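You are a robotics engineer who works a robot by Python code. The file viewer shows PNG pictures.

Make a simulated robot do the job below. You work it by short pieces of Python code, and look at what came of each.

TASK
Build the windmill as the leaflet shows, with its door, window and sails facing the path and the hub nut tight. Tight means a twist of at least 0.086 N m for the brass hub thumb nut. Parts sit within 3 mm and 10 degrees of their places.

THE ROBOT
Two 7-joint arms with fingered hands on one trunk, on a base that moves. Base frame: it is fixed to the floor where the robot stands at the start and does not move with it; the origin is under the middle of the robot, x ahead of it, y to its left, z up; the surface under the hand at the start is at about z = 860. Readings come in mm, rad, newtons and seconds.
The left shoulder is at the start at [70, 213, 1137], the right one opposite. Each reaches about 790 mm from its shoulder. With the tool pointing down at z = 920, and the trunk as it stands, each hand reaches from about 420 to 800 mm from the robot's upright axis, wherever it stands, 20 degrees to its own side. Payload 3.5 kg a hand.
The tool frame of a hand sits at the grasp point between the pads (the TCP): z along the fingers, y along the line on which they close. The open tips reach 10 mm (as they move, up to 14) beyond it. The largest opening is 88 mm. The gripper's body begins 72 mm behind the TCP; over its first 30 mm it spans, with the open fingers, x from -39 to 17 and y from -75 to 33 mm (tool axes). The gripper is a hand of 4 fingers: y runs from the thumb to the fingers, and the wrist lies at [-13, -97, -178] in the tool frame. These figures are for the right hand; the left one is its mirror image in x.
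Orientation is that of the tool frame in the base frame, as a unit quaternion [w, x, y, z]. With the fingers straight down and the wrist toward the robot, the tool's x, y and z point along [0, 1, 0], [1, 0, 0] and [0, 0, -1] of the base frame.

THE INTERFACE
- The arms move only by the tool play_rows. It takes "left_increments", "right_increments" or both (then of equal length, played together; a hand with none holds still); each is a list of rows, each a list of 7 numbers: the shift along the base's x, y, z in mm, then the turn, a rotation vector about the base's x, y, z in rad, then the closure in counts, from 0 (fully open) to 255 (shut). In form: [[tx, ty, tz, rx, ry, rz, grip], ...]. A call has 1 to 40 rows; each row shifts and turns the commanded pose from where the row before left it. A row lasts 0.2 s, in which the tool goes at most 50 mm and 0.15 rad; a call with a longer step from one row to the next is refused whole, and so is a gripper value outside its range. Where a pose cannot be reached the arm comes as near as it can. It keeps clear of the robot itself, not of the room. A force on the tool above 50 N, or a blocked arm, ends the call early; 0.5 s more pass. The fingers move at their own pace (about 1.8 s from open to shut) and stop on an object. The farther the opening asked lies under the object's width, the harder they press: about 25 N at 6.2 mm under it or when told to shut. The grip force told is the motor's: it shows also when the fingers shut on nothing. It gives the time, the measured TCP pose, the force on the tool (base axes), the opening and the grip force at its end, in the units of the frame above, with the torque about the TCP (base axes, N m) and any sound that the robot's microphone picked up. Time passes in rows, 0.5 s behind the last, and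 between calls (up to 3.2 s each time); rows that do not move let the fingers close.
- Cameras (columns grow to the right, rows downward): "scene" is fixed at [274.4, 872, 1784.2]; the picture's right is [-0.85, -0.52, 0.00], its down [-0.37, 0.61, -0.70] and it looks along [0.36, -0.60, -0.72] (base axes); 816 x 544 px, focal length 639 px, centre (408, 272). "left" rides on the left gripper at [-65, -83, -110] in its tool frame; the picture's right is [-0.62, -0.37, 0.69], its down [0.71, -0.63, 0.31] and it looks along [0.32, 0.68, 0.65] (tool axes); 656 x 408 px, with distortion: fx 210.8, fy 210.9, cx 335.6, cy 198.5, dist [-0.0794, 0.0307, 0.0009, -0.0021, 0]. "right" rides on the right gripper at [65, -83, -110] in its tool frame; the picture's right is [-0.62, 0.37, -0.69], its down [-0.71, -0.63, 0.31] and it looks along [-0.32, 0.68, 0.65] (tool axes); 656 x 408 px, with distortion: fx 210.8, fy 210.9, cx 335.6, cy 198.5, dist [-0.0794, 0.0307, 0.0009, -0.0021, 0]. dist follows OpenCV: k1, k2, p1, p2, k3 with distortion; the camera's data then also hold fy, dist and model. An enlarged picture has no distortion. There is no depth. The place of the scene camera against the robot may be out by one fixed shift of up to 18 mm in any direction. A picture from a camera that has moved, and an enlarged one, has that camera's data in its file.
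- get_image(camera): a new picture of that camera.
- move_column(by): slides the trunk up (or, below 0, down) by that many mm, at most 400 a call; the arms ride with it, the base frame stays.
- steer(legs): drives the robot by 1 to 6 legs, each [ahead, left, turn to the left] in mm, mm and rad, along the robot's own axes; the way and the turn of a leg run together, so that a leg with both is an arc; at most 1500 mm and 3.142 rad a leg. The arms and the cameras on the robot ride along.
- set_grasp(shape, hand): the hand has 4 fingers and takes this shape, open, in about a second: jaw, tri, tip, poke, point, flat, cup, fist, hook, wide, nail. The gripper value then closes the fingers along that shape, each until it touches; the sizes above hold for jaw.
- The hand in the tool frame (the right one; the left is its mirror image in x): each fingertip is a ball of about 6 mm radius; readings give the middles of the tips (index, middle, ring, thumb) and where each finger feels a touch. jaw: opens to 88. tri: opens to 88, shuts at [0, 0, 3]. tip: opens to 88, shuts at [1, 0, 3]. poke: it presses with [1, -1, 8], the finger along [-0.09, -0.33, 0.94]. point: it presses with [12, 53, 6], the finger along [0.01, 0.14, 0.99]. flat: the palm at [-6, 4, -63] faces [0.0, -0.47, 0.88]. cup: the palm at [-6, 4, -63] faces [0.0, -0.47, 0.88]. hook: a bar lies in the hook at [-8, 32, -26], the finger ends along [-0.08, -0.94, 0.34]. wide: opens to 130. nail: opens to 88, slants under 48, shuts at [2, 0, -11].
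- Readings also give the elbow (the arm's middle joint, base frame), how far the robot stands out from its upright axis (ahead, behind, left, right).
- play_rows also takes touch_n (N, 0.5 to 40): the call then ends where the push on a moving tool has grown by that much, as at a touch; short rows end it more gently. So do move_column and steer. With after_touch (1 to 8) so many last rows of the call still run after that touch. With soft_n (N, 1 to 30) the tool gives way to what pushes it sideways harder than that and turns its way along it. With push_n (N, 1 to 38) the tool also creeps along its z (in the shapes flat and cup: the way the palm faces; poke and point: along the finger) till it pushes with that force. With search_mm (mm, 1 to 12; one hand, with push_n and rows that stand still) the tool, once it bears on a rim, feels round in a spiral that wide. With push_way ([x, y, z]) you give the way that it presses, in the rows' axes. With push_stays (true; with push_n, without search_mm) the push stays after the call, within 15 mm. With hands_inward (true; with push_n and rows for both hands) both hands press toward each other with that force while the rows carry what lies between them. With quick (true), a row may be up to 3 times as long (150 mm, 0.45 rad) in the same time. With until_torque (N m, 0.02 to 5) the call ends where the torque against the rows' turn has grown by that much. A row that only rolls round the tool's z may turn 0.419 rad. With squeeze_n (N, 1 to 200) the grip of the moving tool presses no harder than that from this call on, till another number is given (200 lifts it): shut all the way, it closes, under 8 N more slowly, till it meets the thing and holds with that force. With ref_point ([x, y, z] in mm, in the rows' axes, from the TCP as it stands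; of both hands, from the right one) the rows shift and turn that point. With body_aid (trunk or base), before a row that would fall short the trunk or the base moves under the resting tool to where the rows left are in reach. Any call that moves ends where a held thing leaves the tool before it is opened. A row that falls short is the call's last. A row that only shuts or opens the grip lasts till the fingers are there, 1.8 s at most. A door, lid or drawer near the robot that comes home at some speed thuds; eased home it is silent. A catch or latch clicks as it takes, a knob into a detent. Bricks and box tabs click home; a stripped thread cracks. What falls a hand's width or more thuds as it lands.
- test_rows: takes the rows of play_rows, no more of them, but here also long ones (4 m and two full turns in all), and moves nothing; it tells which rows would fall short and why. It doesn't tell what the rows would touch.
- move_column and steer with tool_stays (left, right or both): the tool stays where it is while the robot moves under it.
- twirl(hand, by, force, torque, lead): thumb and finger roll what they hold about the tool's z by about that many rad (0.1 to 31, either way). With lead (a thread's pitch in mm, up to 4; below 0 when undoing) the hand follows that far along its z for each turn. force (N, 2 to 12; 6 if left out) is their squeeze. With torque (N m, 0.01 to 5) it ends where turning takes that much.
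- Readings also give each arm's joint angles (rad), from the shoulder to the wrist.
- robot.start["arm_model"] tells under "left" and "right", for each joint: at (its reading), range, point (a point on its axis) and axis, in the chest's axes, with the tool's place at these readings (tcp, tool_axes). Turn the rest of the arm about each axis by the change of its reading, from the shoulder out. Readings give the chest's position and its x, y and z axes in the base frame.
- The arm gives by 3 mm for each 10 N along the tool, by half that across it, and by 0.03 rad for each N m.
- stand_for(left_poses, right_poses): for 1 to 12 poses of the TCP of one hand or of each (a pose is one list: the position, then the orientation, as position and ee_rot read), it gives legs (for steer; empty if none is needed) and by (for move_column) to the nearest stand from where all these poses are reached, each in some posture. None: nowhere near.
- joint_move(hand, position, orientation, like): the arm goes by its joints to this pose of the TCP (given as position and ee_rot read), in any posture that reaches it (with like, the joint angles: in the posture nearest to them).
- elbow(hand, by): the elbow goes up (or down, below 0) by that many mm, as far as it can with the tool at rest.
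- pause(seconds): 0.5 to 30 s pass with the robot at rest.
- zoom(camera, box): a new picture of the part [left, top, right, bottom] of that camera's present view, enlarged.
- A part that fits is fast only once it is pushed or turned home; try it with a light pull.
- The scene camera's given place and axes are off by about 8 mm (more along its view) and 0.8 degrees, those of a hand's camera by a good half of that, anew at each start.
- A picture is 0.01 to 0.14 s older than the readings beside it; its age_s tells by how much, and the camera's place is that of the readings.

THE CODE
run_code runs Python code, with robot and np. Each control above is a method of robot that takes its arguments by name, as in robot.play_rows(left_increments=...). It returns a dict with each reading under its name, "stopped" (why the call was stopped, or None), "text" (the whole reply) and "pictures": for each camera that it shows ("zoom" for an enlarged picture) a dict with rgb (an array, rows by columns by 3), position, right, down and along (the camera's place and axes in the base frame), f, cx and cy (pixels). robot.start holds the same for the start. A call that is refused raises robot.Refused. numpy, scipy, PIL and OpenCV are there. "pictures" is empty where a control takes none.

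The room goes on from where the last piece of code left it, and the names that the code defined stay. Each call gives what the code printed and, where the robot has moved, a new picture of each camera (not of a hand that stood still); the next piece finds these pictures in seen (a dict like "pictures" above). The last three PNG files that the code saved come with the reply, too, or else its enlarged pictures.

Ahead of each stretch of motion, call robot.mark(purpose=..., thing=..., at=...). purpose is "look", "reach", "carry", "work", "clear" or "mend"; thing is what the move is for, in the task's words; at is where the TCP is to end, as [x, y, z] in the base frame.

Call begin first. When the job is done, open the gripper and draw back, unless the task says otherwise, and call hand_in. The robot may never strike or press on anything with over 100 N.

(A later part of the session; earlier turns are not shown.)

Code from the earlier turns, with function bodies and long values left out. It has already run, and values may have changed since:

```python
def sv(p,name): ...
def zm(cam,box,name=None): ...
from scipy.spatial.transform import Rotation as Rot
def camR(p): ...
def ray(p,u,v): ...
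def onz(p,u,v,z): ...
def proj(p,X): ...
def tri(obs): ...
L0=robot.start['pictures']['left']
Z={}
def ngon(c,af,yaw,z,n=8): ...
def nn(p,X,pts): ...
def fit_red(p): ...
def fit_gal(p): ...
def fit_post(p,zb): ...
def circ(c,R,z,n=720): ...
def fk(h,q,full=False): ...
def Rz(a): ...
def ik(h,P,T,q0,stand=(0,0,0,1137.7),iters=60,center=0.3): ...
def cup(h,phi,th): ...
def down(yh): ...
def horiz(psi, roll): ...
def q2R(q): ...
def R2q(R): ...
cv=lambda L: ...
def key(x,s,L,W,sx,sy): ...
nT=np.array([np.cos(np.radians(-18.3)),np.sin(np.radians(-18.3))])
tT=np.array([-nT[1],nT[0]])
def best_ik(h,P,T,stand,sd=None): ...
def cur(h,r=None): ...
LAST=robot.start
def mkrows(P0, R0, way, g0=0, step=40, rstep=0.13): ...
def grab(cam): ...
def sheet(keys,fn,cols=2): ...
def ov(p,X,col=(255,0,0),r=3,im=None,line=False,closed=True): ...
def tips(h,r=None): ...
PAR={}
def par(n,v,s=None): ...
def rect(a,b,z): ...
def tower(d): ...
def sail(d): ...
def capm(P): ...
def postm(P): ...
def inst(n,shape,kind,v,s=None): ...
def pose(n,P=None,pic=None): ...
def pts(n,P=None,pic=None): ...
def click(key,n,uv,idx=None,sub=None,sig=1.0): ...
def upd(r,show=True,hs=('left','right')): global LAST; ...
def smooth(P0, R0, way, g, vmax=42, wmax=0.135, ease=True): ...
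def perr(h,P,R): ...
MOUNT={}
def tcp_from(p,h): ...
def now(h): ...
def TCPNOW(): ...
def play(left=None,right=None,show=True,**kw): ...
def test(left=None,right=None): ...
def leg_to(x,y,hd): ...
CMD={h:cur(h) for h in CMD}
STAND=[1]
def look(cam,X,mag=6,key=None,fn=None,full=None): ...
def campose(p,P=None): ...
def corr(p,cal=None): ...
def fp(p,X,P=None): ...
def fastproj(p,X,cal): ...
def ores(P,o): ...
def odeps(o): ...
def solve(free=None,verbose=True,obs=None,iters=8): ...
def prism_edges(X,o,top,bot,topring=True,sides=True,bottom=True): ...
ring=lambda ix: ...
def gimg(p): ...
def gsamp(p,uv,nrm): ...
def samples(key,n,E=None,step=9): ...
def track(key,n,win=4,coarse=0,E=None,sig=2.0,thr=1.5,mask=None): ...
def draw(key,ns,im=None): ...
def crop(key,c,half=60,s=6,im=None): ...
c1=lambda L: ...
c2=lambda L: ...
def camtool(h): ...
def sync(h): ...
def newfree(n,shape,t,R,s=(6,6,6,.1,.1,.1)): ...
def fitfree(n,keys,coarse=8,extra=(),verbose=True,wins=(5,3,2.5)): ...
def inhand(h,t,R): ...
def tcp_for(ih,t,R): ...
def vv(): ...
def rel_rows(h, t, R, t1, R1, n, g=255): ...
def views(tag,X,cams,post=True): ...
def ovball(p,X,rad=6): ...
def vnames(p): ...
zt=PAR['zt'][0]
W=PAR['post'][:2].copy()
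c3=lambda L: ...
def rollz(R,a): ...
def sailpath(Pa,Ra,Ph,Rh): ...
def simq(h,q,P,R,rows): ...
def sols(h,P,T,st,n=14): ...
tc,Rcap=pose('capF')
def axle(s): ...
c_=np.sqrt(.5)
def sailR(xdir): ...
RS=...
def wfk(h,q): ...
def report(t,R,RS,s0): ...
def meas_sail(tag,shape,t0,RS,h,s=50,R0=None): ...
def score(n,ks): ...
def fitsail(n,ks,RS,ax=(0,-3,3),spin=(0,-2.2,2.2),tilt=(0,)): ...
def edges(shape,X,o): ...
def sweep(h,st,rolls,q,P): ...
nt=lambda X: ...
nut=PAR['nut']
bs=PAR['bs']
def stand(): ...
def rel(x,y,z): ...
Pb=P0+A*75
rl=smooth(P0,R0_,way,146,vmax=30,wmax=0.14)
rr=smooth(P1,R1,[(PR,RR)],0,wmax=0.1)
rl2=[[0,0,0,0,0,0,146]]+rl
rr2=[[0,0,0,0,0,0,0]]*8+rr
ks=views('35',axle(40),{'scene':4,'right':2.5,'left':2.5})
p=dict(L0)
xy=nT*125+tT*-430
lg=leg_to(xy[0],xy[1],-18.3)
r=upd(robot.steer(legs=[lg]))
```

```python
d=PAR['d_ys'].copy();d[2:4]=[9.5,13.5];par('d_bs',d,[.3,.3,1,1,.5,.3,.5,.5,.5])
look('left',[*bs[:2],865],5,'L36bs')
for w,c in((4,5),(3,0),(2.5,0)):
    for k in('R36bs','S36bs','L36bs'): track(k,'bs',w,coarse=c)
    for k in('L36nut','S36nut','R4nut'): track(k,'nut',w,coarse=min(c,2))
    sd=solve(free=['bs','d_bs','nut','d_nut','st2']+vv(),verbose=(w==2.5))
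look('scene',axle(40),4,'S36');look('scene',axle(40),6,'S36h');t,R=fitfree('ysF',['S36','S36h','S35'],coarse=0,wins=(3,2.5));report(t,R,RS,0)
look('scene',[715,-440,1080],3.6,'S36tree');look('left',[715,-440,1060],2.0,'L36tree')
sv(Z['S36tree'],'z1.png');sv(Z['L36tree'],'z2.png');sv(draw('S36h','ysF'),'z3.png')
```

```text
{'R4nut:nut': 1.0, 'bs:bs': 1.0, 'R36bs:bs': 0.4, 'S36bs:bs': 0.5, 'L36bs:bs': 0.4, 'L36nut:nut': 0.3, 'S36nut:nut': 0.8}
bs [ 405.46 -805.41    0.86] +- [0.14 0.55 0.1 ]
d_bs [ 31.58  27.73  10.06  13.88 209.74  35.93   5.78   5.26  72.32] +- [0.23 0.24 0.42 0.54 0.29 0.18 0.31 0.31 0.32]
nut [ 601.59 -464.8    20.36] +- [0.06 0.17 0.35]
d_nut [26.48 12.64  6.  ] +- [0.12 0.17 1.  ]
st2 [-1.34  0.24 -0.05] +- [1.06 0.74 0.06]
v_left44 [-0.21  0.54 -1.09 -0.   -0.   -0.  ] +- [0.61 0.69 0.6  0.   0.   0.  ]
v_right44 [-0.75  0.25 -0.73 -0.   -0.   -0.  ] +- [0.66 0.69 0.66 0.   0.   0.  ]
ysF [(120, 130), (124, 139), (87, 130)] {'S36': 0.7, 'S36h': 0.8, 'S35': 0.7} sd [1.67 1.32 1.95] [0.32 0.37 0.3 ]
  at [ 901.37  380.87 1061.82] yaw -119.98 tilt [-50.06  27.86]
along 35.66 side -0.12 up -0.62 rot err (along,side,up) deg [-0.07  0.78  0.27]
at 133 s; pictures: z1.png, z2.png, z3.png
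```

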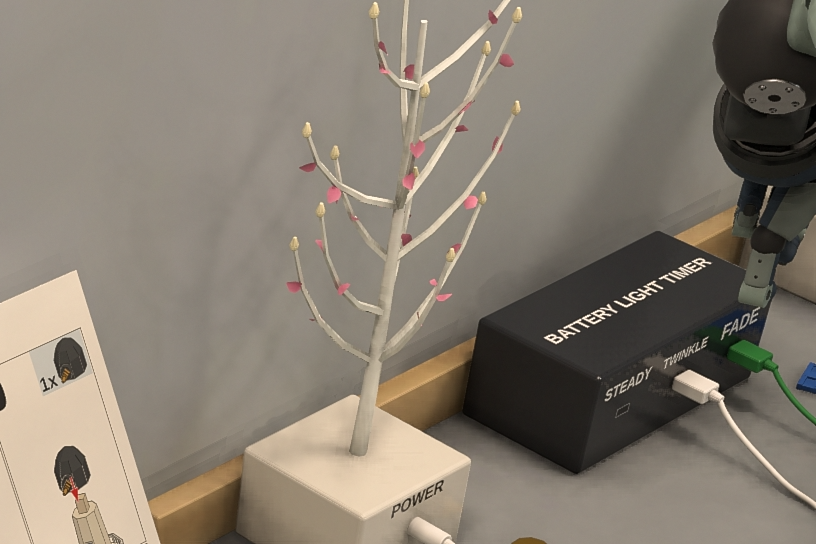

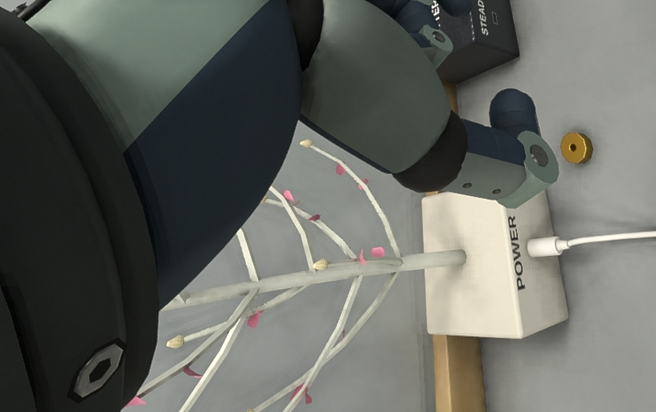

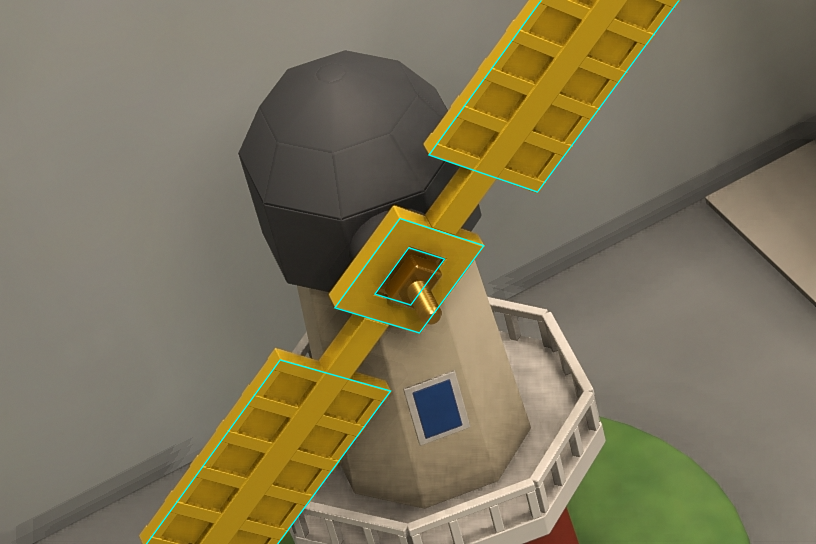

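```python
Sb=[(483,198),(451,255),(294,243),(321,209),(335,152),(307,129),(517,107),(415,173),(426,90),(487,48),(517,14),(374,10)]
for lb in [(306,144),(321,265),(175,341)]:
    c=sorted([(sum(tri([(corr(Z['L36tree']),*lb),(corr(Z['S36tree']),*sb)])[1]),sb) for sb in Sb])[:2]
    for e,sb in c: print(lb,sb,round(e,1),nt(tri([(corr(Z['L36tree']),*lb),(corr(Z['S36tree']),*sb)])[0]))
nut=PAR['nut'];bs=PAR['bs'];st=stand()
for yh in (nut[2]-108,nut[2]-72):
    T=down(yh);P=np.r_[nut[:2],zt+9];q,e,m,Wp=ik('left',P,T,LAST['left_joint angles'],st)
    print(yh,q,'joints',[nt(w) for w in Wp[3:]],'cam',nt(P+T@MOUNT['left'][0]),'body',[nt(P+T@np.array(c)) for c in([39,-75,-102],[39,33,-102],[39,33,-72],[28,45,-30],[0,55,-25],[0,-57,-15])])
```

```text
(306, 144) (483, 198) 0.6 (818, -266, 1084)
(306, 144) (321, 209) 4.2 (981, -306, 1003)
(321, 265) (451, 255) 0.8 (779, -189, 1086)
(321, 265) (294, 243) 23.2 (902, -190, 1032)
(175, 341) (335, 152) 0.4 (858, -161, 1132)
(175, 341) (415, 173) 8.4 (799, -165, 1145)
-87.63955077372952 [ 1.68  0.52  0.72  1.08  0.15 -0.65 -1.71] joints [(458, -105, 1215), (643, -145, 1097), (695, -157, 1048), (706, -188, 1004)] cam (627, -198, 980) body [(727, -168, 972), (765, -270, 972), (765, -270, 942), (759, -285, 900), (737, -304, 895), (697, -199, 885)]
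-51.63955077372952 [ 1.65  0.68  0.98  1.42  0.41 -0.01 -1.35] joints [(436, -67, 1211), (606, -165, 1105), (643, -189, 1048), (671, -207, 1004)] cam (612, -262, 980) body [(676, -179, 972), (766, -238, 972), (766, -238, 942), (770, -254, 900), (763, -283, 895), (669, -221, 885)]
at 133 s; pictures: none, as the robot has not moved
```

```python
r=upd(robot.set_grasp(shape='nail',hand='right'),show=False);print(r['right_fingertips'])
r=upd(robot.set_grasp(shape='tip',hand='left'),show=False);print(r['left_fingertips'])
Rn=down(nut[2]-108);Pn=np.r_[nut[:2],zt+48]+Rn[:,0]*1.0
Rb=down(bs[2]+90);Pbs=np.r_[bs[:2],zt+30]-Rb[:,0]*1.5
rl=smooth(*CMD['left'],[(Pn+[-25,10,70],Rn),(Pn,Rn)],130,vmax=36);rr=smooth(*CMD['right'],[(Pbs,Rb)],143,vmax=32)
test(left=rl,right=rr)
r=play(left=rl+[[0,0,0,0,0,0,130]],right=rr);print(r['left_fingertips'],r['right_fingertips'])
look('left',[*nut[:2],885],2.6,'L37nut');look('scene',[*nut[:2],885],6,'S37nut');look('right',[*bs[:2],880],2.0,'R37bs');look('scene',[*bs[:2],880],6,'S37bs');look('left',[*bs[:2],880],6,'L37bs');look('right',[*nut[:2],885],6,'R37nut')
def tipsc(h):
    P,T=CMD[h];return P+np.array(LAST[h+'_fingertips'])[[0,3]]@T.T
def dd(k,n,h): return ovball({**Z[k],'rgb':draw(k,n)},tipsc(h))
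sheet([dd('L37nut','nut','left'),dd('R37bs','bs','right'),dd('R37nut','nut','left'),dd('L37bs','bs','right')],'z1.png');sheet([dd('S37nut','nut','left'),dd('S37bs','bs','right')],'z2.png')
```

```text
[[0.4, 49.6, 2.4], [-8.4, -2.3, -37.0], [-21.5, -5.4, -46.5], [0.0, -49.8, 1.2]]
[[-0.4, 47.2, 3.0], [7.4, -3.1, -40.0], [21.3, -6.0, -46.9], [-1.1, -48.9, 1.4]]
left 8 every row is in reach
right 8 every row is in reach
t 137.3 stopped: None
left [ 601.2 -464.6  908.5] F [-0.6, 0.4, 0.2] T [0.0, -0.03, -0.01] w 42.1 g 0.1 q [ 1.66  0.63  1.09  1.16  0.6  -0.58 -1.99]
right [ 407.1 -806.2  892.1] F [0.1, 0.1, -0.2] T [0.0, 0.01, 0.02] w 39.0 g 0.0 q [ 1.9   0.41  0.29  1.28 -0.23 -0.96 -1.96]
  err left [ 1.39 -0.16  0.43] [ 0.23 -0.22  0.18]
  err right [-0.14  0.82 -1.17] [-0.11 -0.34  0.06]
[[-0.7, 27.0, 4.2], [7.6, -2.5, -39.3], [20.8, -6.5, -45.9], [0.3, -28.0, 3.0]] [[0.4, 26.3, -10.3], [-5.9, -3.1, -39.3], [-21.5, -5.4, -46.5], [0.0, -25.8, -11.2]]
at 137 s; pictures: scene, right, left, z1.png, z2.png
```

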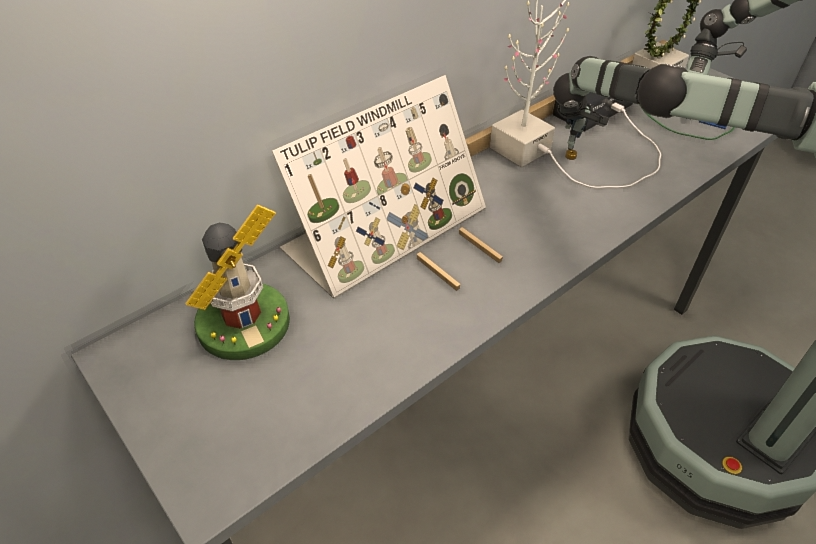

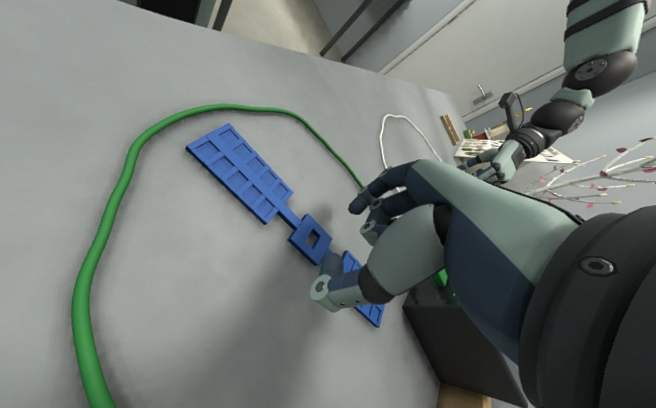

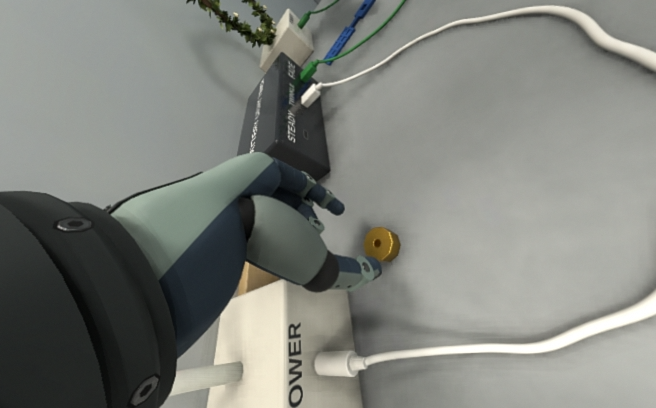

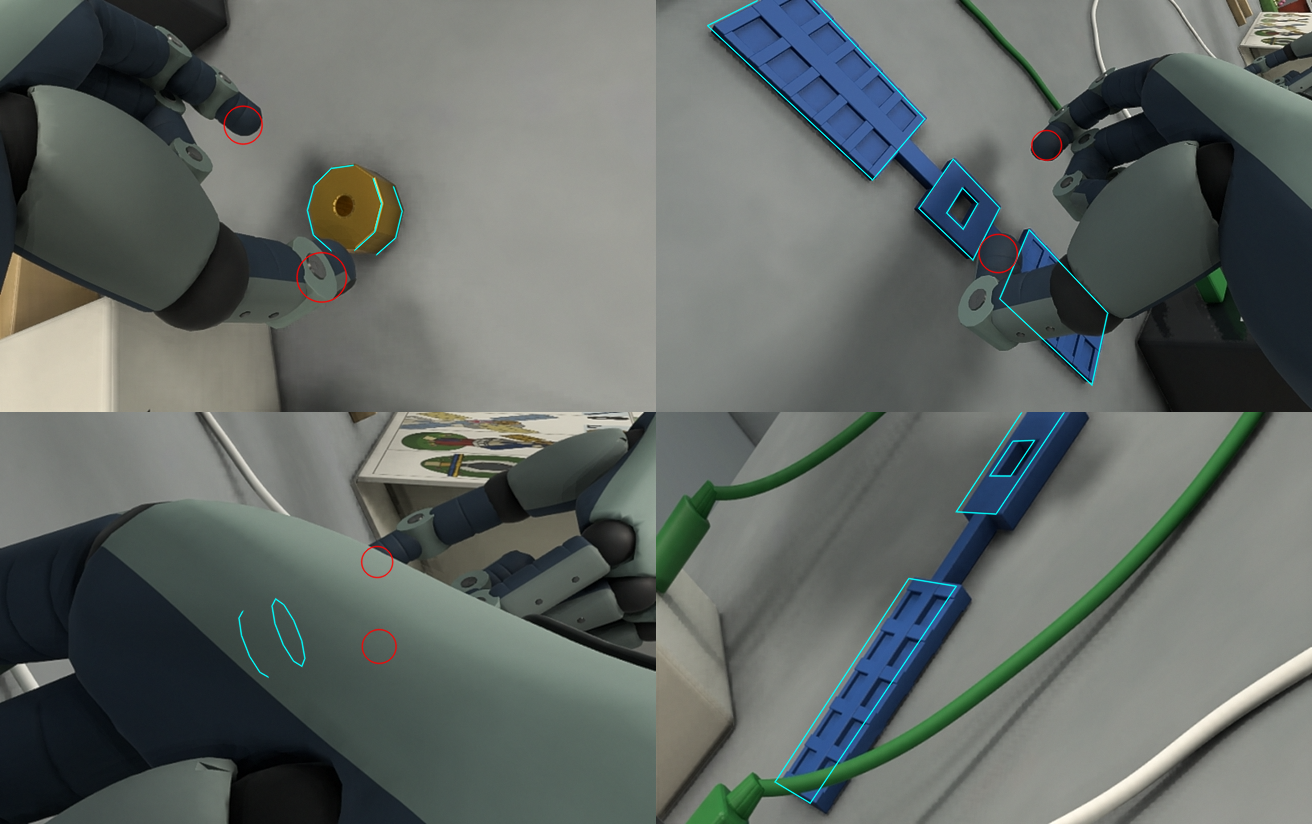

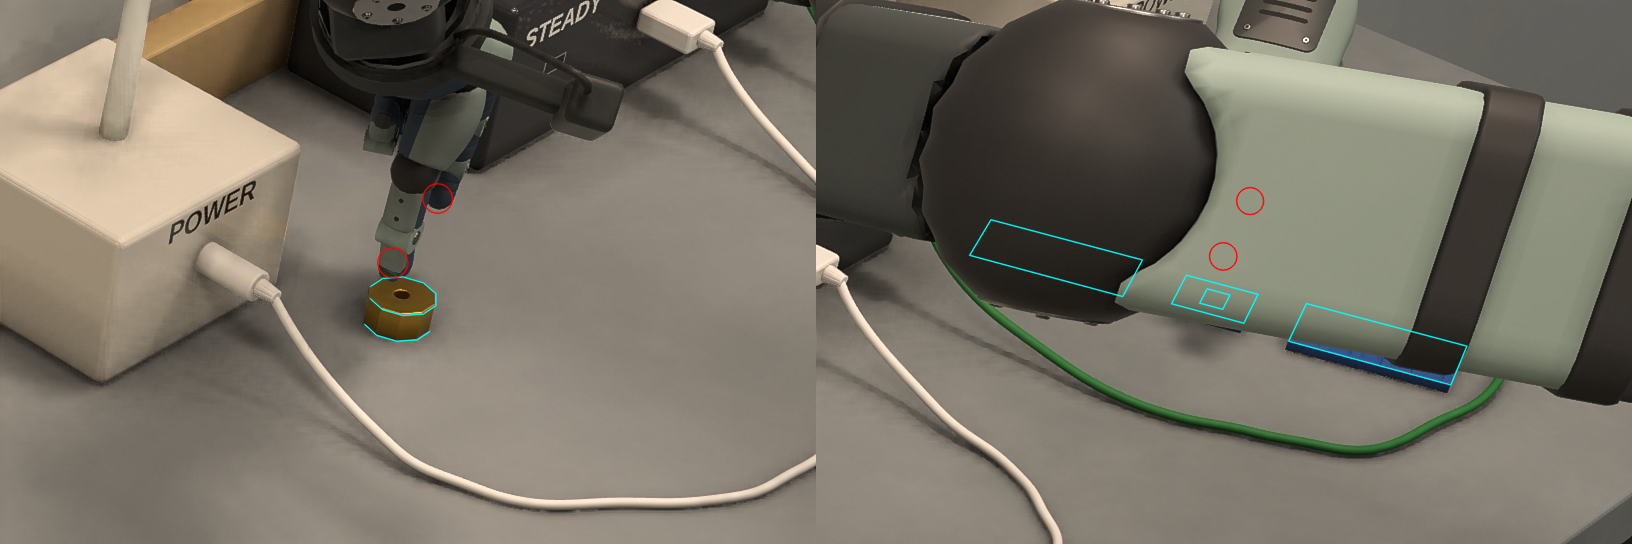

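```python
for w,c in((4,4),(2.5,0)):
    track('L37nut','nut',w,coarse=c,mask=lambda m:m[:,1]<240);track('L37bs','bs',w,coarse=c);track('R37bs','bs',w,coarse=c);solve(free=vv(),verbose=False)
ti,e1=tri([(corr(Z['L37nut']),244,119),(corr(Z['S37nut']),437,197)]);tt,e2=tri([(corr(Z['L37nut']),331,266),(corr(Z['S37nut']),395,263)])
print('left',ti,e1,tt,e2,'mid',(ti+tt)/2,'cmd',tipsc('left').mean(0),'nut',nut)
tc_=tipsc('right');pi_=onz(corr(Z['R37bs']),391,144,tc_[0,2]);pt_=onz(corr(Z['R37bs']),341,254,tc_[1,2]);print('right',pi_,pt_,'mid',(pi_+pt_)/2,'cmd',tc_.mean(0),'bs',bs)
print(now('left')[0],now('right')[0],CMD['left'][0],CMD['right'][0])
sheet([dd('L37nut','nut','left'),dd('R37bs','bs','right')],'z1.png')
```

```text
left [ 604.01 -495.63  902.59] [0.1, 0.1] [ 600.33 -438.12  904.66] [0.7, 0.7] mid [ 602.17 -466.87  903.62] cmd [ 602.37 -464.27  905.33] nut [ 601.59 -464.8    20.36]
right [ 406.04 -779.47  901.23] [ 406.99 -832.76  902.13] mid [ 406.51 -806.12  901.68] cmd [ 406.76 -805.14  901.68] bs [ 405.46 -805.41    0.86]
[ 602.83 -466.77  907.81] [ 406.8  -807.4   891.95] [ 602.59 -464.76  908.93] [ 406.96 -805.38  890.93]
at 137 s; pictures: z1.png
```

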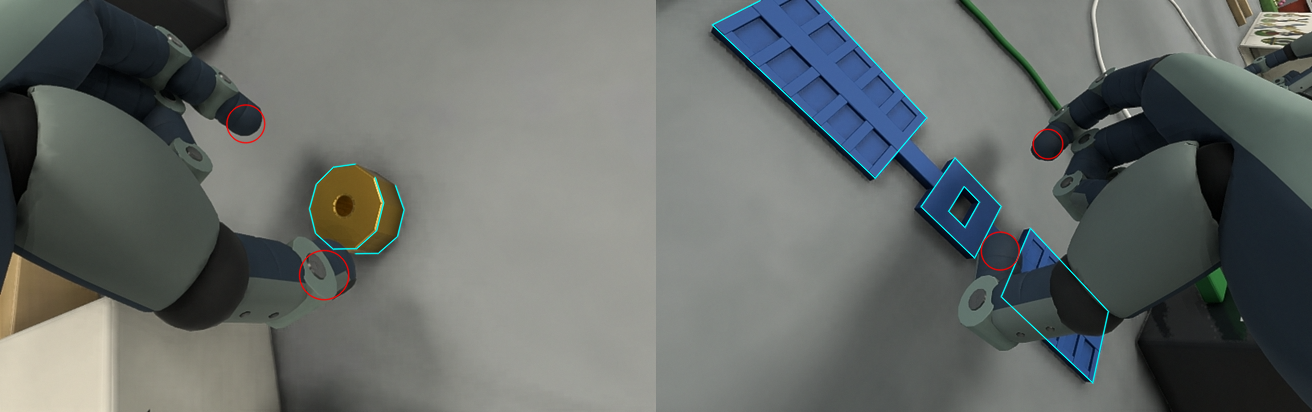

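```python
robot.mark(purpose='reach',thing='hub nut and blue sail',at=[float(nut[0]),float(nut[1]),float(zt+11)])
P0,R0_=CMD['left'];rl=mkrows(P0,R0_,[(P0+[-0.6,2.0,-22],R0_,130,2),(P0+[-0.6,2.0,-35.2],R0_,130,2)])+[[0,0,0,0,0,0,255]]*2
P1,R1=CMD['right'];R1b=R1@Rot.from_euler('x',-1.5,degrees=True).as_matrix();print(R1b[:,1])
rr=mkrows(P1,R1,[(P1+[0.4,0.9,-20],R1b,143,2),(P1+[0.4,0.9,-32.5],R1b,143,2)])
r=play(left=rl,right=rr,squeeze_n=8);print(r['left_fingertips'])
r=play(right=[[0,0,0,0,0,0,143]]*5,push_n=3);print(r['right_fingertips'],r.get('right_mean force'),tips('right')[[0,3]])
```

```text
[-0.02  1.    0.03]
t 140.8 stopped: None
left [ 602.9 -461.5  872.9] F [-0.5, 0.2, 0.2] T [-0.02, 0.0, 0.02] w 21.1 g 8.5 q [ 1.58  0.6   1.07  1.1   0.53 -0.58 -2.  ]
right [ 406.6 -805.4  860.4] F [-0.3, 0.5, -0.3] T [0.01, 0.0, -0.01] w 39.0 g 0.1 q [ 1.79  0.41  0.31  1.21 -0.26 -0.96 -1.97]
  err left [-0.91 -1.26  0.83] [ 0.23 -0.22  0.18]
  touch [[-0.8, 10.4, 3.0], None, None, [0.2, -15.0, 1.9]]
  err right [ 0.76  0.92 -1.97] [ 0.36 -0.22  0.06]
[[-0.3, 15.1, 2.9], [7.2, -2.3, -49.2], [20.8, -5.4, -54.4], [-0.5, -19.3, 1.8]]
t 142.2 stopped: None
right [ 406.1 -805.4  855.7] F [-1.1, 0.1, 3.8] T [0.0, 0.03, 0.01] w 39.1 g 0.1 q [ 1.77  0.41  0.31  1.2  -0.26 -0.96 -1.98]
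  touch [[4.3, 23.0, -3.3], None, None, [-2.1, -22.0, -4.5]]
[[0.8, 24.7, -11.1], [-5.9, -3.1, -39.3], [-21.5, -5.4, -46.5], [0.0, -25.8, -11.2]] [-0.16, -0.2, 1.07] [[ 404.93 -780.97  867.34]
 [ 406.54 -831.44  866.33]]
at 142 s; pictures: scene, right, left
```

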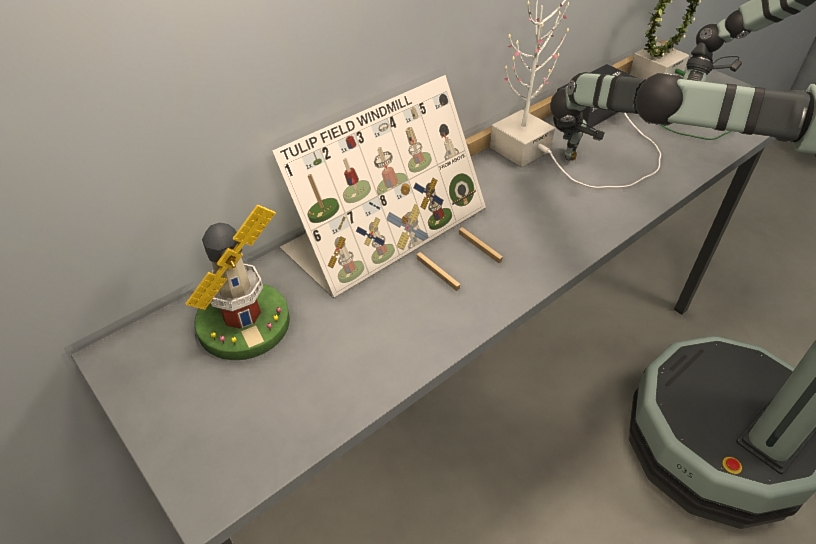

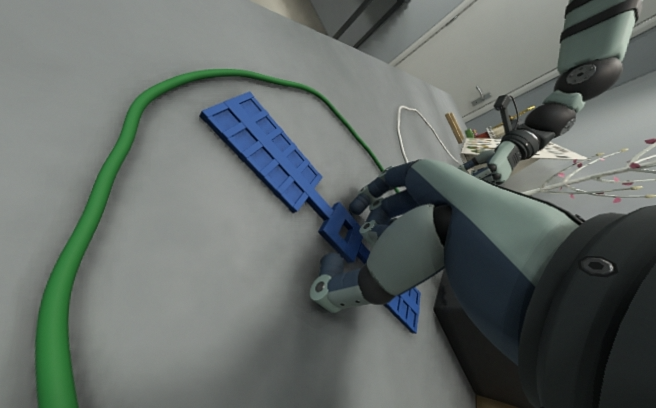

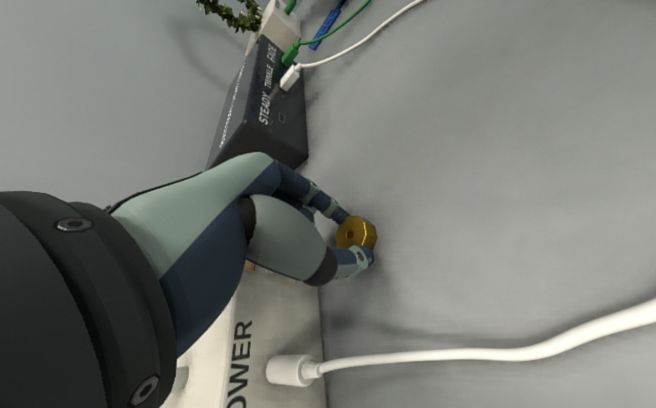

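```python
r=play(right=[[0,0,0,0,0,0,255]]*3,push_n=3,squeeze_n=5);print(r['right_fingertips'],r.get('right_mean force'))
ok=r['right_gripper_width']>18
if ok:
    robot.mark(purpose='carry',thing='blue sail and hub nut',at=list(map(float,axle(42))))
    up=[[0,0,5,0,0,0,255]]+[[0,0,8,0,0,0,255]]*4
    r=play(left=up,right=up);print(r['left_fingertips'],r['right_fingertips'])
    t,R=pose('bs');newfree('bs38','bs',t+[0,-1,36],R,s=(4,4,4,.15,.15,.15));t2,R2=pose('nut');newfree('nut38','nut',t2+[0,2,37],R2,s=(4,4,4,.15,.15,.15))
    look('right',t+[0,0,40],1.6,'R38bs');look('right',t+[0,0,40],4,'R38bh');look('left',t2+[0,0,43],6,'L38nut');look('scene',t2+[0,0,43],6,'S38nut')
    sheet([draw('R38bs','bs38'),draw('R38bh','bs38'),draw('L38nut','nut38'),draw('S38nut','nut38')],'z1.png')
```

```text
t 143.3 stopped: None
right [ 406.5 -805.2  855.4] F [-0.2, 1.2, 3.8] T [0.01, 0.04, 0.02] w 25.3 g 4.9 q [ 1.77  0.41  0.31  1.2  -0.26 -0.96 -1.97]
  touch [[3.7, 13.6, -6.6], None, None, [1.2, -17.3, -7.8]]
[[1.9, 18.0, -11.0], [-5.9, -3.1, -39.3], [-21.5, -5.4, -46.5], [1.1, -19.9, -12.3]] [0.14, 0.12, 2.52]
t 145.0 stopped: None
left [ 600.8 -461.6  910.8] F [-0.5, 0.1, 0.0] T [0.03, -0.02, -0.03] w 21.0 g 8.2 q [ 1.67  0.64  1.1   1.18  0.61 -0.57 -1.99]
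right [ 405.8 -803.8  890.3] F [-0.6, -0.4, -0.2] T [-0.01, 0.02, -0.03] w 22.8 g 4.5 q [ 1.89  0.42  0.29  1.28 -0.26 -0.98 -1.95]
  err left [ 1.19 -1.16 -0.07] [ 0.23 -0.22  0.18]
  touch [[-1.8, 12.0, 3.6], None, None, [0.3, -14.9, 2.0]]
  err right [ 0.7 -1.4  2.1] [-0.23  0.11  0.  ]
  touch [[1.5, 12.9, -7.8], None, None, [0.2, -15.0, -8.0]]
[[-0.3, 15.1, 2.9], [7.2, -2.3, -49.2], [21.2, -4.2, -55.4], [-1.1, -19.0, 2.4]] [[2.2, 16.8, -9.8], [-6.5, -3.6, -47.7], [-21.3, -5.3, -53.1], [1.9, -19.6, -10.7]]
at 145 s; pictures: scene, right, left, z1.png
```

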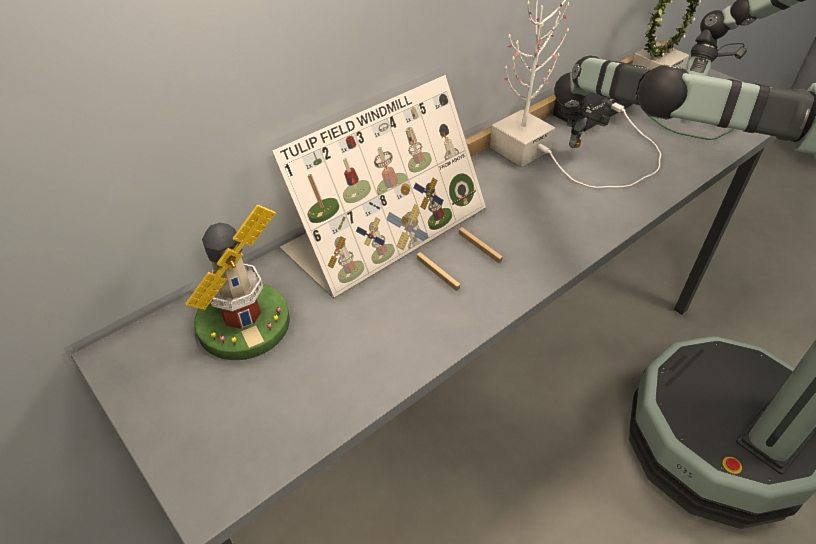

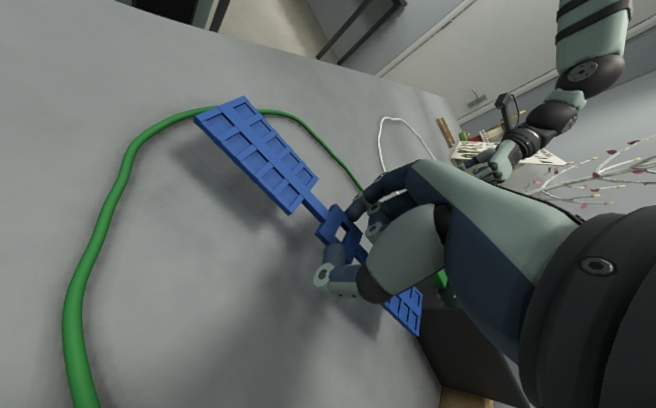

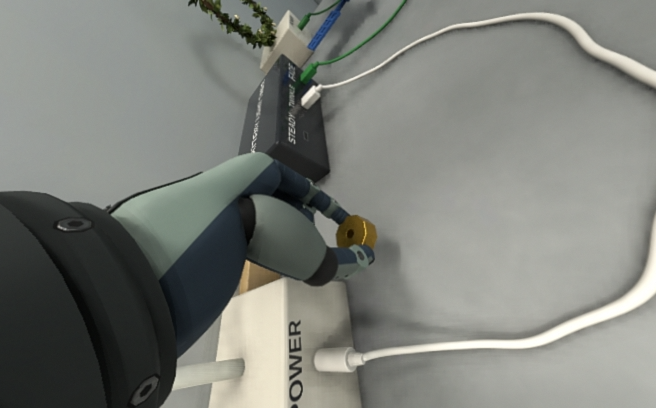

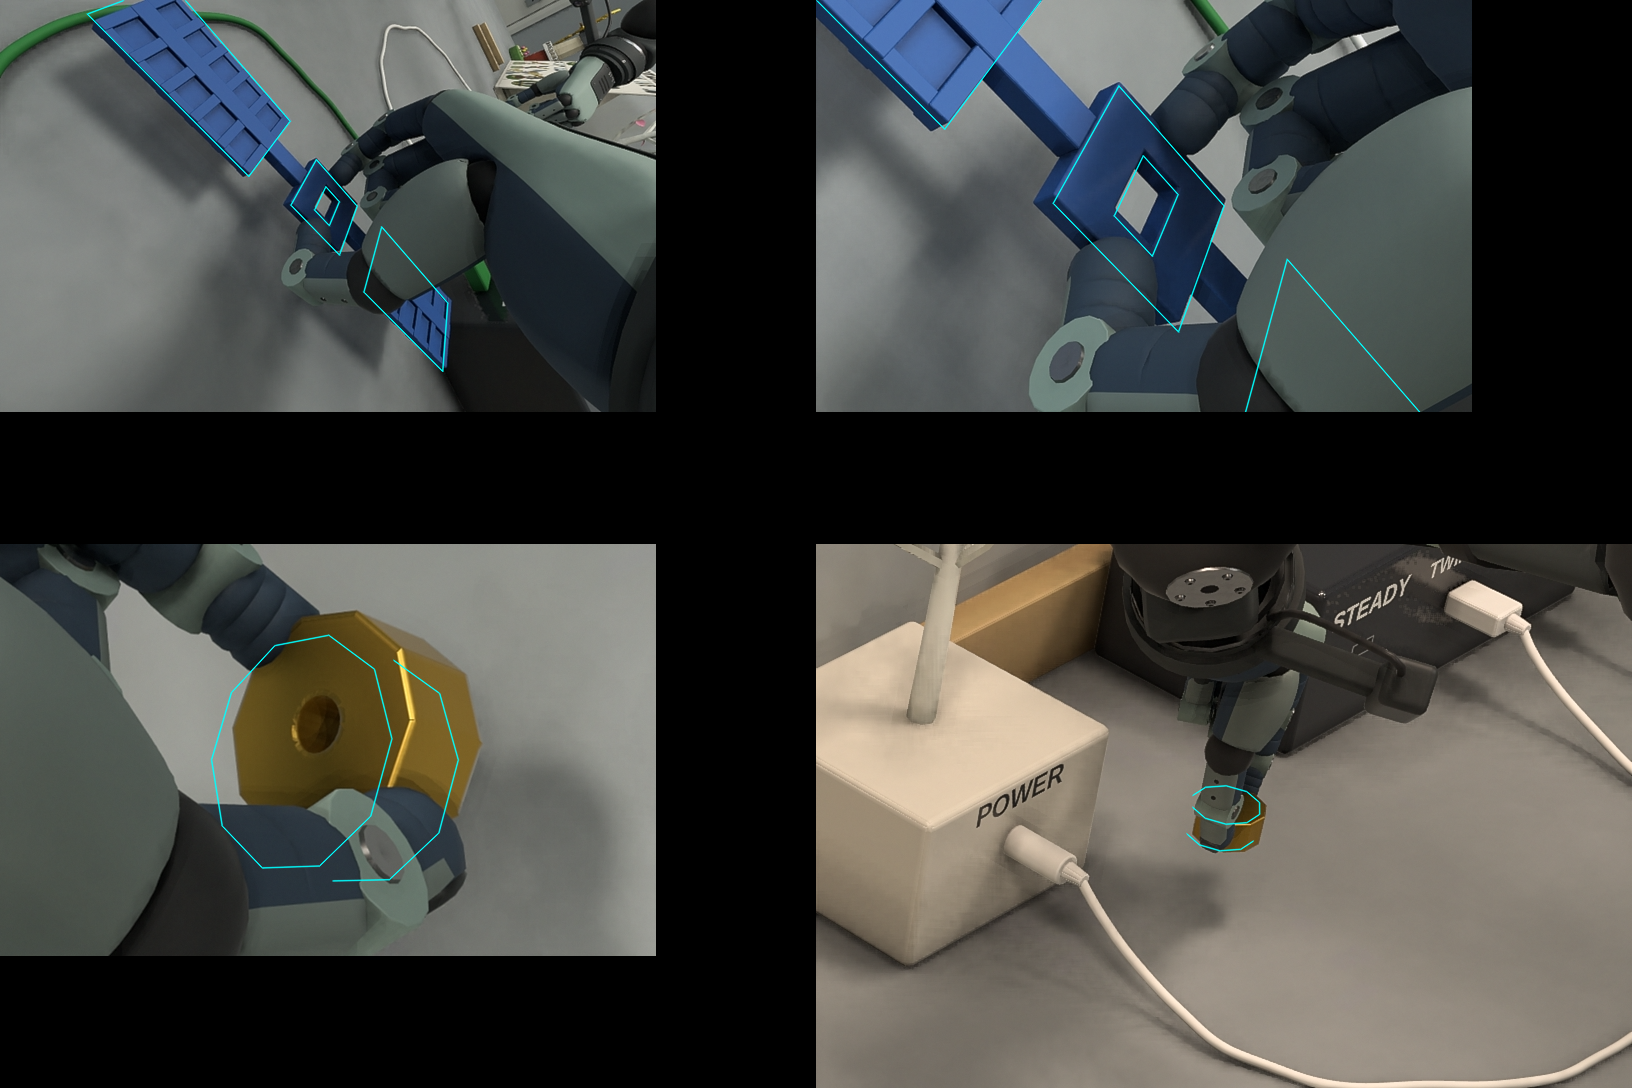

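```python
PAR['nut38'][:3]+=[-1.5,-2,0]
NUV=[(357,67),(401,105),(412,177),(233,187),(425,94),(466,131),(481,201),(317,180)]
print(click('L38nut','nut38',NUV,sub=list(range(20))+[30],sig=1.5));solve(free=['nut38'],verbose=False)
t2,R2=fitfree('nut38',['L38nut'],coarse=0,wins=(3,2.5))
t,R=fitfree('bs38',['R38bs','R38bh'],coarse=3,wins=(6,4,3,2.5))
for h in CMD: sync(h)
IHN=inhand('left',t2,R2);IHB=inhand('right',t,R);print(IHN[0],IHN[1][:,2],IHB[0],IHB[1])
sheet([draw('R38bs','bs38'),draw('R38bh','bs38'),draw('L38nut','nut38')],'z1.png')
Wv=Rcap@[0,-c_,c_]
for sg in (1,-1):
    Ph,Rh=tcp_for(IHB,axle(68),sailR(Wv*sg))
    if Rh[2,1]<0: RSB=sailR(Wv*sg)
Ph,Rh=tcp_for(IHB,axle(68),RSB);print(Ph,Rh[:,1],Rh[:,2])
xy=nT*120+tT*600;stD=(xy[0],xy[1],-19,1208);st=stand()
def relD(x,y,z): return Rz(stD[2])@[x,y,0]+[stD[0],stD[1],z]
toC=Rz(st[2]-stD[2])
for x,y in((520,-30),(500,-60),(530,0)):
    q,e,m,Wp=ik('right',relD(x,y,1062),Rh,[1.95,-0.26,1.1,1.5,0.97,0.72,-2.3],stD);print(x,y,q,round(e,1),round(m,2))
for yh,x,y,z in((-40,500,270,1120),(-60,500,290,1100),(-20,490,280,1100),(-69,520,330,1080),(-30,500,300,1060)):
    T=down(stD[2]+yh);P=relD(x,y,z);p=dict(L0);p['position']=P+T@MOUNT['left'][0];p['right'],p['down'],p['along']=(T@MOUNT['left'][1]).T
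    q,e,m,Wp=ik('left',P,T,LAST['left_joint angles'],stD);print(yh,x,y,z,proj(p,[axle(45),axle(45)+Wv*100,axle(45)-Wv*100,[*W,900]]).round().tolist(),q,round(m,2))
```

```text
[5, 4, 3, 8, 15, 14, 13, 30]
nut38 [(68, 90)] {'L38nut': 1.1} sd [0.17 0.26 0.32] [0.36 0.31 0.35]
  at [ 597.34 -462.83  898.21] yaw 16.12 tilt [-0.07 -1.16]
bs38 [(77, 110), (68, 124)] {'R38bs': 1.0, 'R38bh': 1.1} sd [0.14 0.24 0.22] [0.4  0.2  0.19]
  at [ 405.98 -805.18  895.5 ] yaw 0.01 tilt [-0.83  0.7 ]
[-3.18 -0.72 12.41] [-0.    0.02 -1.  ] [ 0.35 -1.39 -4.78] [[-1.   -0.02  0.02]
 [-0.02  1.    0.03]
 [-0.02  0.03 -1.  ]]
[ 877.88  395.42 1061.45] [ 0.31  0.62 -0.72] [ 0.88 -0.48 -0.04]
520 -30 [ 2.19  0.11  0.9   2.18  0.83  0.87 -2.18] 0.0 0.34
500 -60 [ 2.21  0.19  0.88  2.31  0.86  0.93 -2.15] 0.0 0.21
530 0 [ 2.16  0.04  0.95  2.07  0.87  0.82 -2.16] 0.0 0.44
-40 500 270 1120 [[352.0, 89.0], [295.0, 103.0], [392.0, 79.0], [386.0, 141.0]] [ 2.32  1.08  1.1   1.78  1.02 -0.35 -1.43] 0.44
-60 500 290 1100 [[307.0, 112.0], [256.0, 126.0], [340.0, 104.0], [350.0, 161.0]] [ 2.34  1.03  0.91  1.6   0.92 -0.65 -1.84] 0.54
-20 490 280 1100 [[392.0, 34.0], [318.0, 42.0], [449.0, 28.0], [421.0, 106.0]] [ 2.32  1.14  1.11  1.96  1.09 -0.07 -1.06] 0.37
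-69 520 330 1080 [[290.0, 104.0], [242.0, 111.0], [322.0, 99.0], [337.0, 155.0]] [ 2.37  0.88  0.55  1.38  0.63 -0.94 -1.97] 0.59
-30 500 300 1060 [[355.0, 15.0], [278.0, 19.0], [409.0, 13.0], [395.0, 97.0]] [ 2.18  1.2   1.11  1.86  0.98 -0.14 -1.37] 0.49
at 145 s; pictures: z1.png
```

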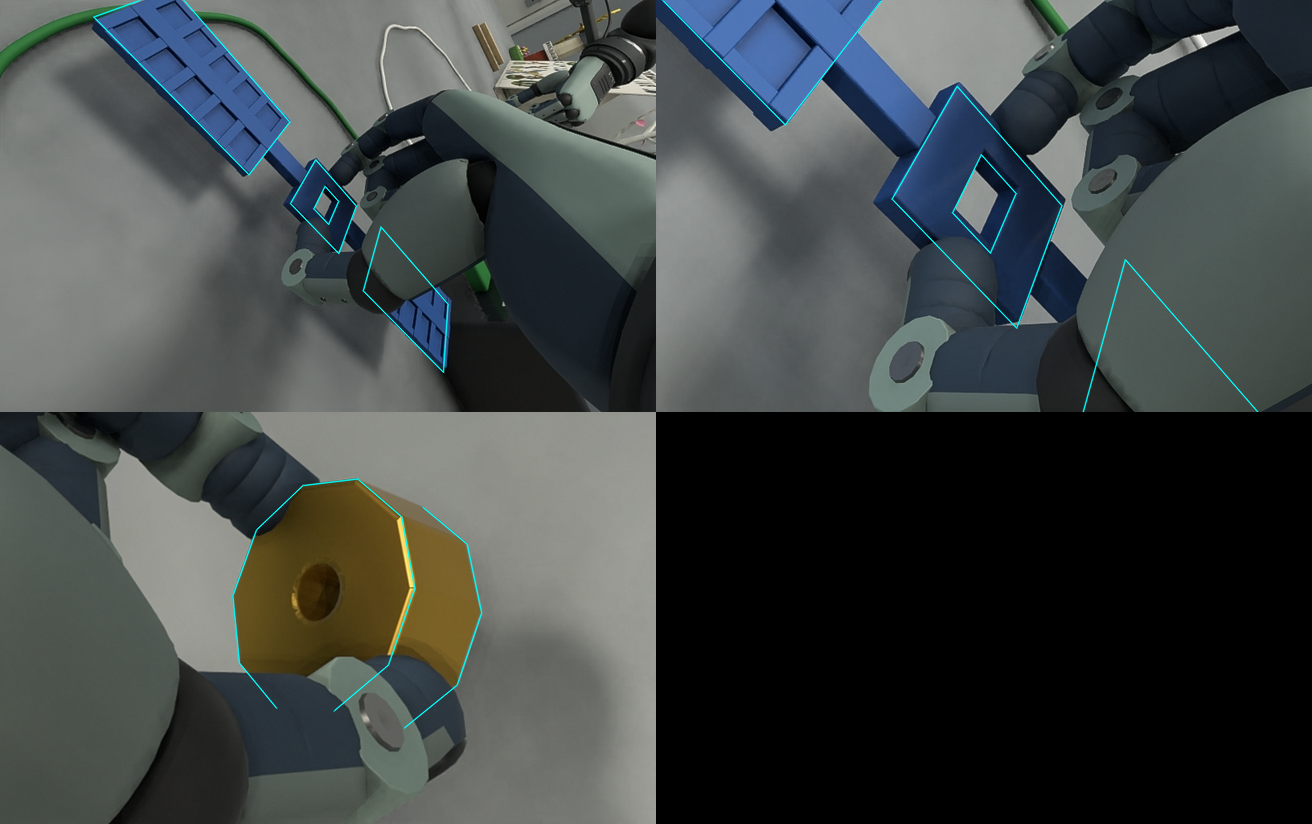

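```python
PRc=rel(510,-40,1066);RRc=toC@Rh;PLc=rel(500,270,1120);RLc=down(st[2]-40)
P1,R1=CMD['right'];qa=np.array(LAST['right_joint angles']);qb=ik('right',PRc,RRc,[2.19,0.11,0.9,2.18,0.83,0.87,-2.18],st)[0]
Ss=[.2,.4,.6,.8];hz=[.5,.75,.9,.97]
way=[(P1+[0,0,30],R1)]+[(np.r_[(P1+(PRc-P1)*s)[:2],P1[2]+(PRc-P1)[2]*z_],wfk('right',qa+(qb-qa)*s)[1]) for s,z_ in zip(Ss,hz)]+[(PRc,RRc)]
rr=smooth(P1,R1,way,255,vmax=28,wmax=0.125)
P0,R0_=CMD['left'];rl=smooth(P0,R0_,[(P0+[-8,3,30],R0_),(P0+[-60,30,120],Rz(14)@R0_),(PLc,RLc)],255,vmax=22)
test(left=rl,right=rr)
for P,R,q,e,m,Wp in simq('right',qa,P1,R1,rr)[::2]: print(nt(P),q,round(e,1),round(m,2),'tips',nt(P+R[:,0]*105),nt(P-R[:,0]*105),'cam',nt(P+R@MOUNT['right'][0]))
print(nt(PLc))
```

```text
left 13 every row is in reach
right 16 every row is in reach
(638, -635, 906) [ 1.89  0.38  0.25  1.23 -0.38 -1.01 -1.83] 0.0 0.78 tips (539, -670, 907) (737, -601, 906) cam (605, -737, 1015)
(638, -620, 958) [ 2.14  0.29  0.09  1.46 -0.48 -0.8  -1.72] 0.0 0.69 tips (537, -648, 948) (738, -592, 967) cam (586, -713, 1067)
(637, -590, 1004) [ 2.38  0.17  0.09  1.72 -0.35 -0.55 -1.72] 0.0 0.57 tips (538, -614, 979) (736, -565, 1029) cam (561, -668, 1110)
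(637, -563, 1035) [ 2.51  0.17  0.32  1.89  0.01 -0.32 -1.82] 0.0 0.46 tips (545, -593, 994) (728, -534, 1076) cam (539, -629, 1133)
(636, -542, 1051) [ 2.45  0.28  0.67  2.    0.46 -0.06 -1.96] 0.0 0.51 tips (556, -582, 996) (716, -502, 1105) cam (523, -601, 1135)
(636, -523, 1059) [ 2.33  0.31  0.91  2.09  0.76  0.23 -2.04] 0.0 0.42 tips (571, -575, 994) (700, -471, 1124) cam (512, -584, 1125)
(635, -506, 1063) [ 2.27  0.26  0.97  2.17  0.86  0.51 -2.07] 0.0 0.34 tips (591, -569, 992) (680, -443, 1134) cam (507, -575, 1108)
(635, -490, 1066) [ 2.22  0.17  0.93  2.23  0.88  0.8  -2.12] 0.0 0.29 tips (613, -563, 993) (657, -418, 1139) cam (508, -571, 1090)
(624, -176, 1120)
at 145 s; pictures: scene
```

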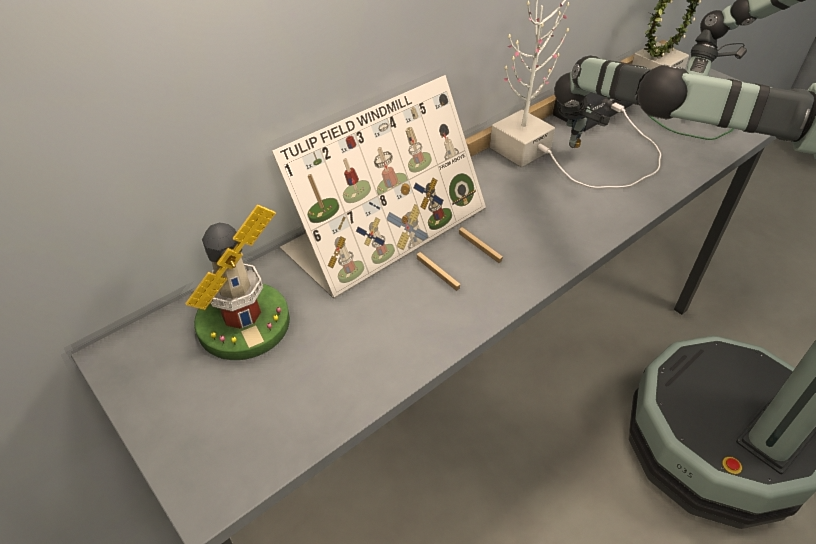

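```python
r=play(left=rl,right=rr)
if not r['stopped']:
    xy=nT*116+tT*600;lg=leg_to(xy[0],xy[1],-19);print(xy,lg)
    r=upd(robot.steer(legs=[lg]));print(r['robot x, y, heading'],r.get('left_touch'),r.get('right_touch'));STAND[0]=3
    for h in CMD: sync(h)
    P,T=CMD['right'];newfree('bs39','bs',P+T@IHB[0],T@IHB[1],s=(5,5,5,.15,.15,.15))
    look('right',P,1.5,'R39bs');look('right',P-T[:,2]*8,4,'R39bh');look('scene',P,4,'S39bs');look('left',P,3,'L39bs')
    sheet([draw(k,['bs39','capF']) for k in('R39bs','R39bh','S39bs','L39bs')],'z1.png')
```

```text
t 149.3 stopped: None
left [ 539.  -358.9 1119.8] F [-0.1, 0.4, -1.5] T [-0.02, 0.05, -0.02] w 21.0 g 8.2 q [ 2.23  1.11  1.26  1.8   1.11 -0.32 -1.44]
right [ 450.7 -660.7 1066.1] F [-0.2, 0.5, 0.2] T [0.0, -0.03, -0.04] w 22.2 g 5.7 q [ 2.51 -0.2   0.59  2.29  0.51  0.85 -1.91]
  err left [-1.55 -4.57  0.2 ] [-0.11 -0.03 -0.16]
  touch [[-1.1, 12.5, 3.7], None, None, [0.9, -14.9, 2.1]]
  err right [-0.68 -0.35 -0.1 ] [-0.16  0.14 -0.35]
  touch [[-1.9, 13.7, -6.5], None, None, [-3.7, -13.6, -4.7]]
[298.53 533.23] [-14.439946849391982, 1046.9753630038713, -0.013612557878922626]
t 155.7 stopped: None
left [ 855.1  671.9 1120. ] F [0.5, -0.3, -0.6] T [-0.01, 0.05, -0.02] w 19.9 g 8.3 q [ 2.23  1.11  1.26  1.8   1.11 -0.32 -1.44]
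right [ 766.2  370.2 1064.8] F [-0.2, -0.5, 0.3] T [0.0, 0.03, 0.0] w 22.1 g 5.0 q [ 2.51 -0.19  0.59  2.3   0.5   0.85 -1.92]
[296.5, 571.2, -0.309] [[-1.8, 12.6, 3.0], None, None, [0.3, -15.3, 2.8]] [[-1.2, 14.6, -6.6], None, None, [-2.1, -14.1, -5.0]]
at 156 s; pictures: scene, right, left, z1.png
```

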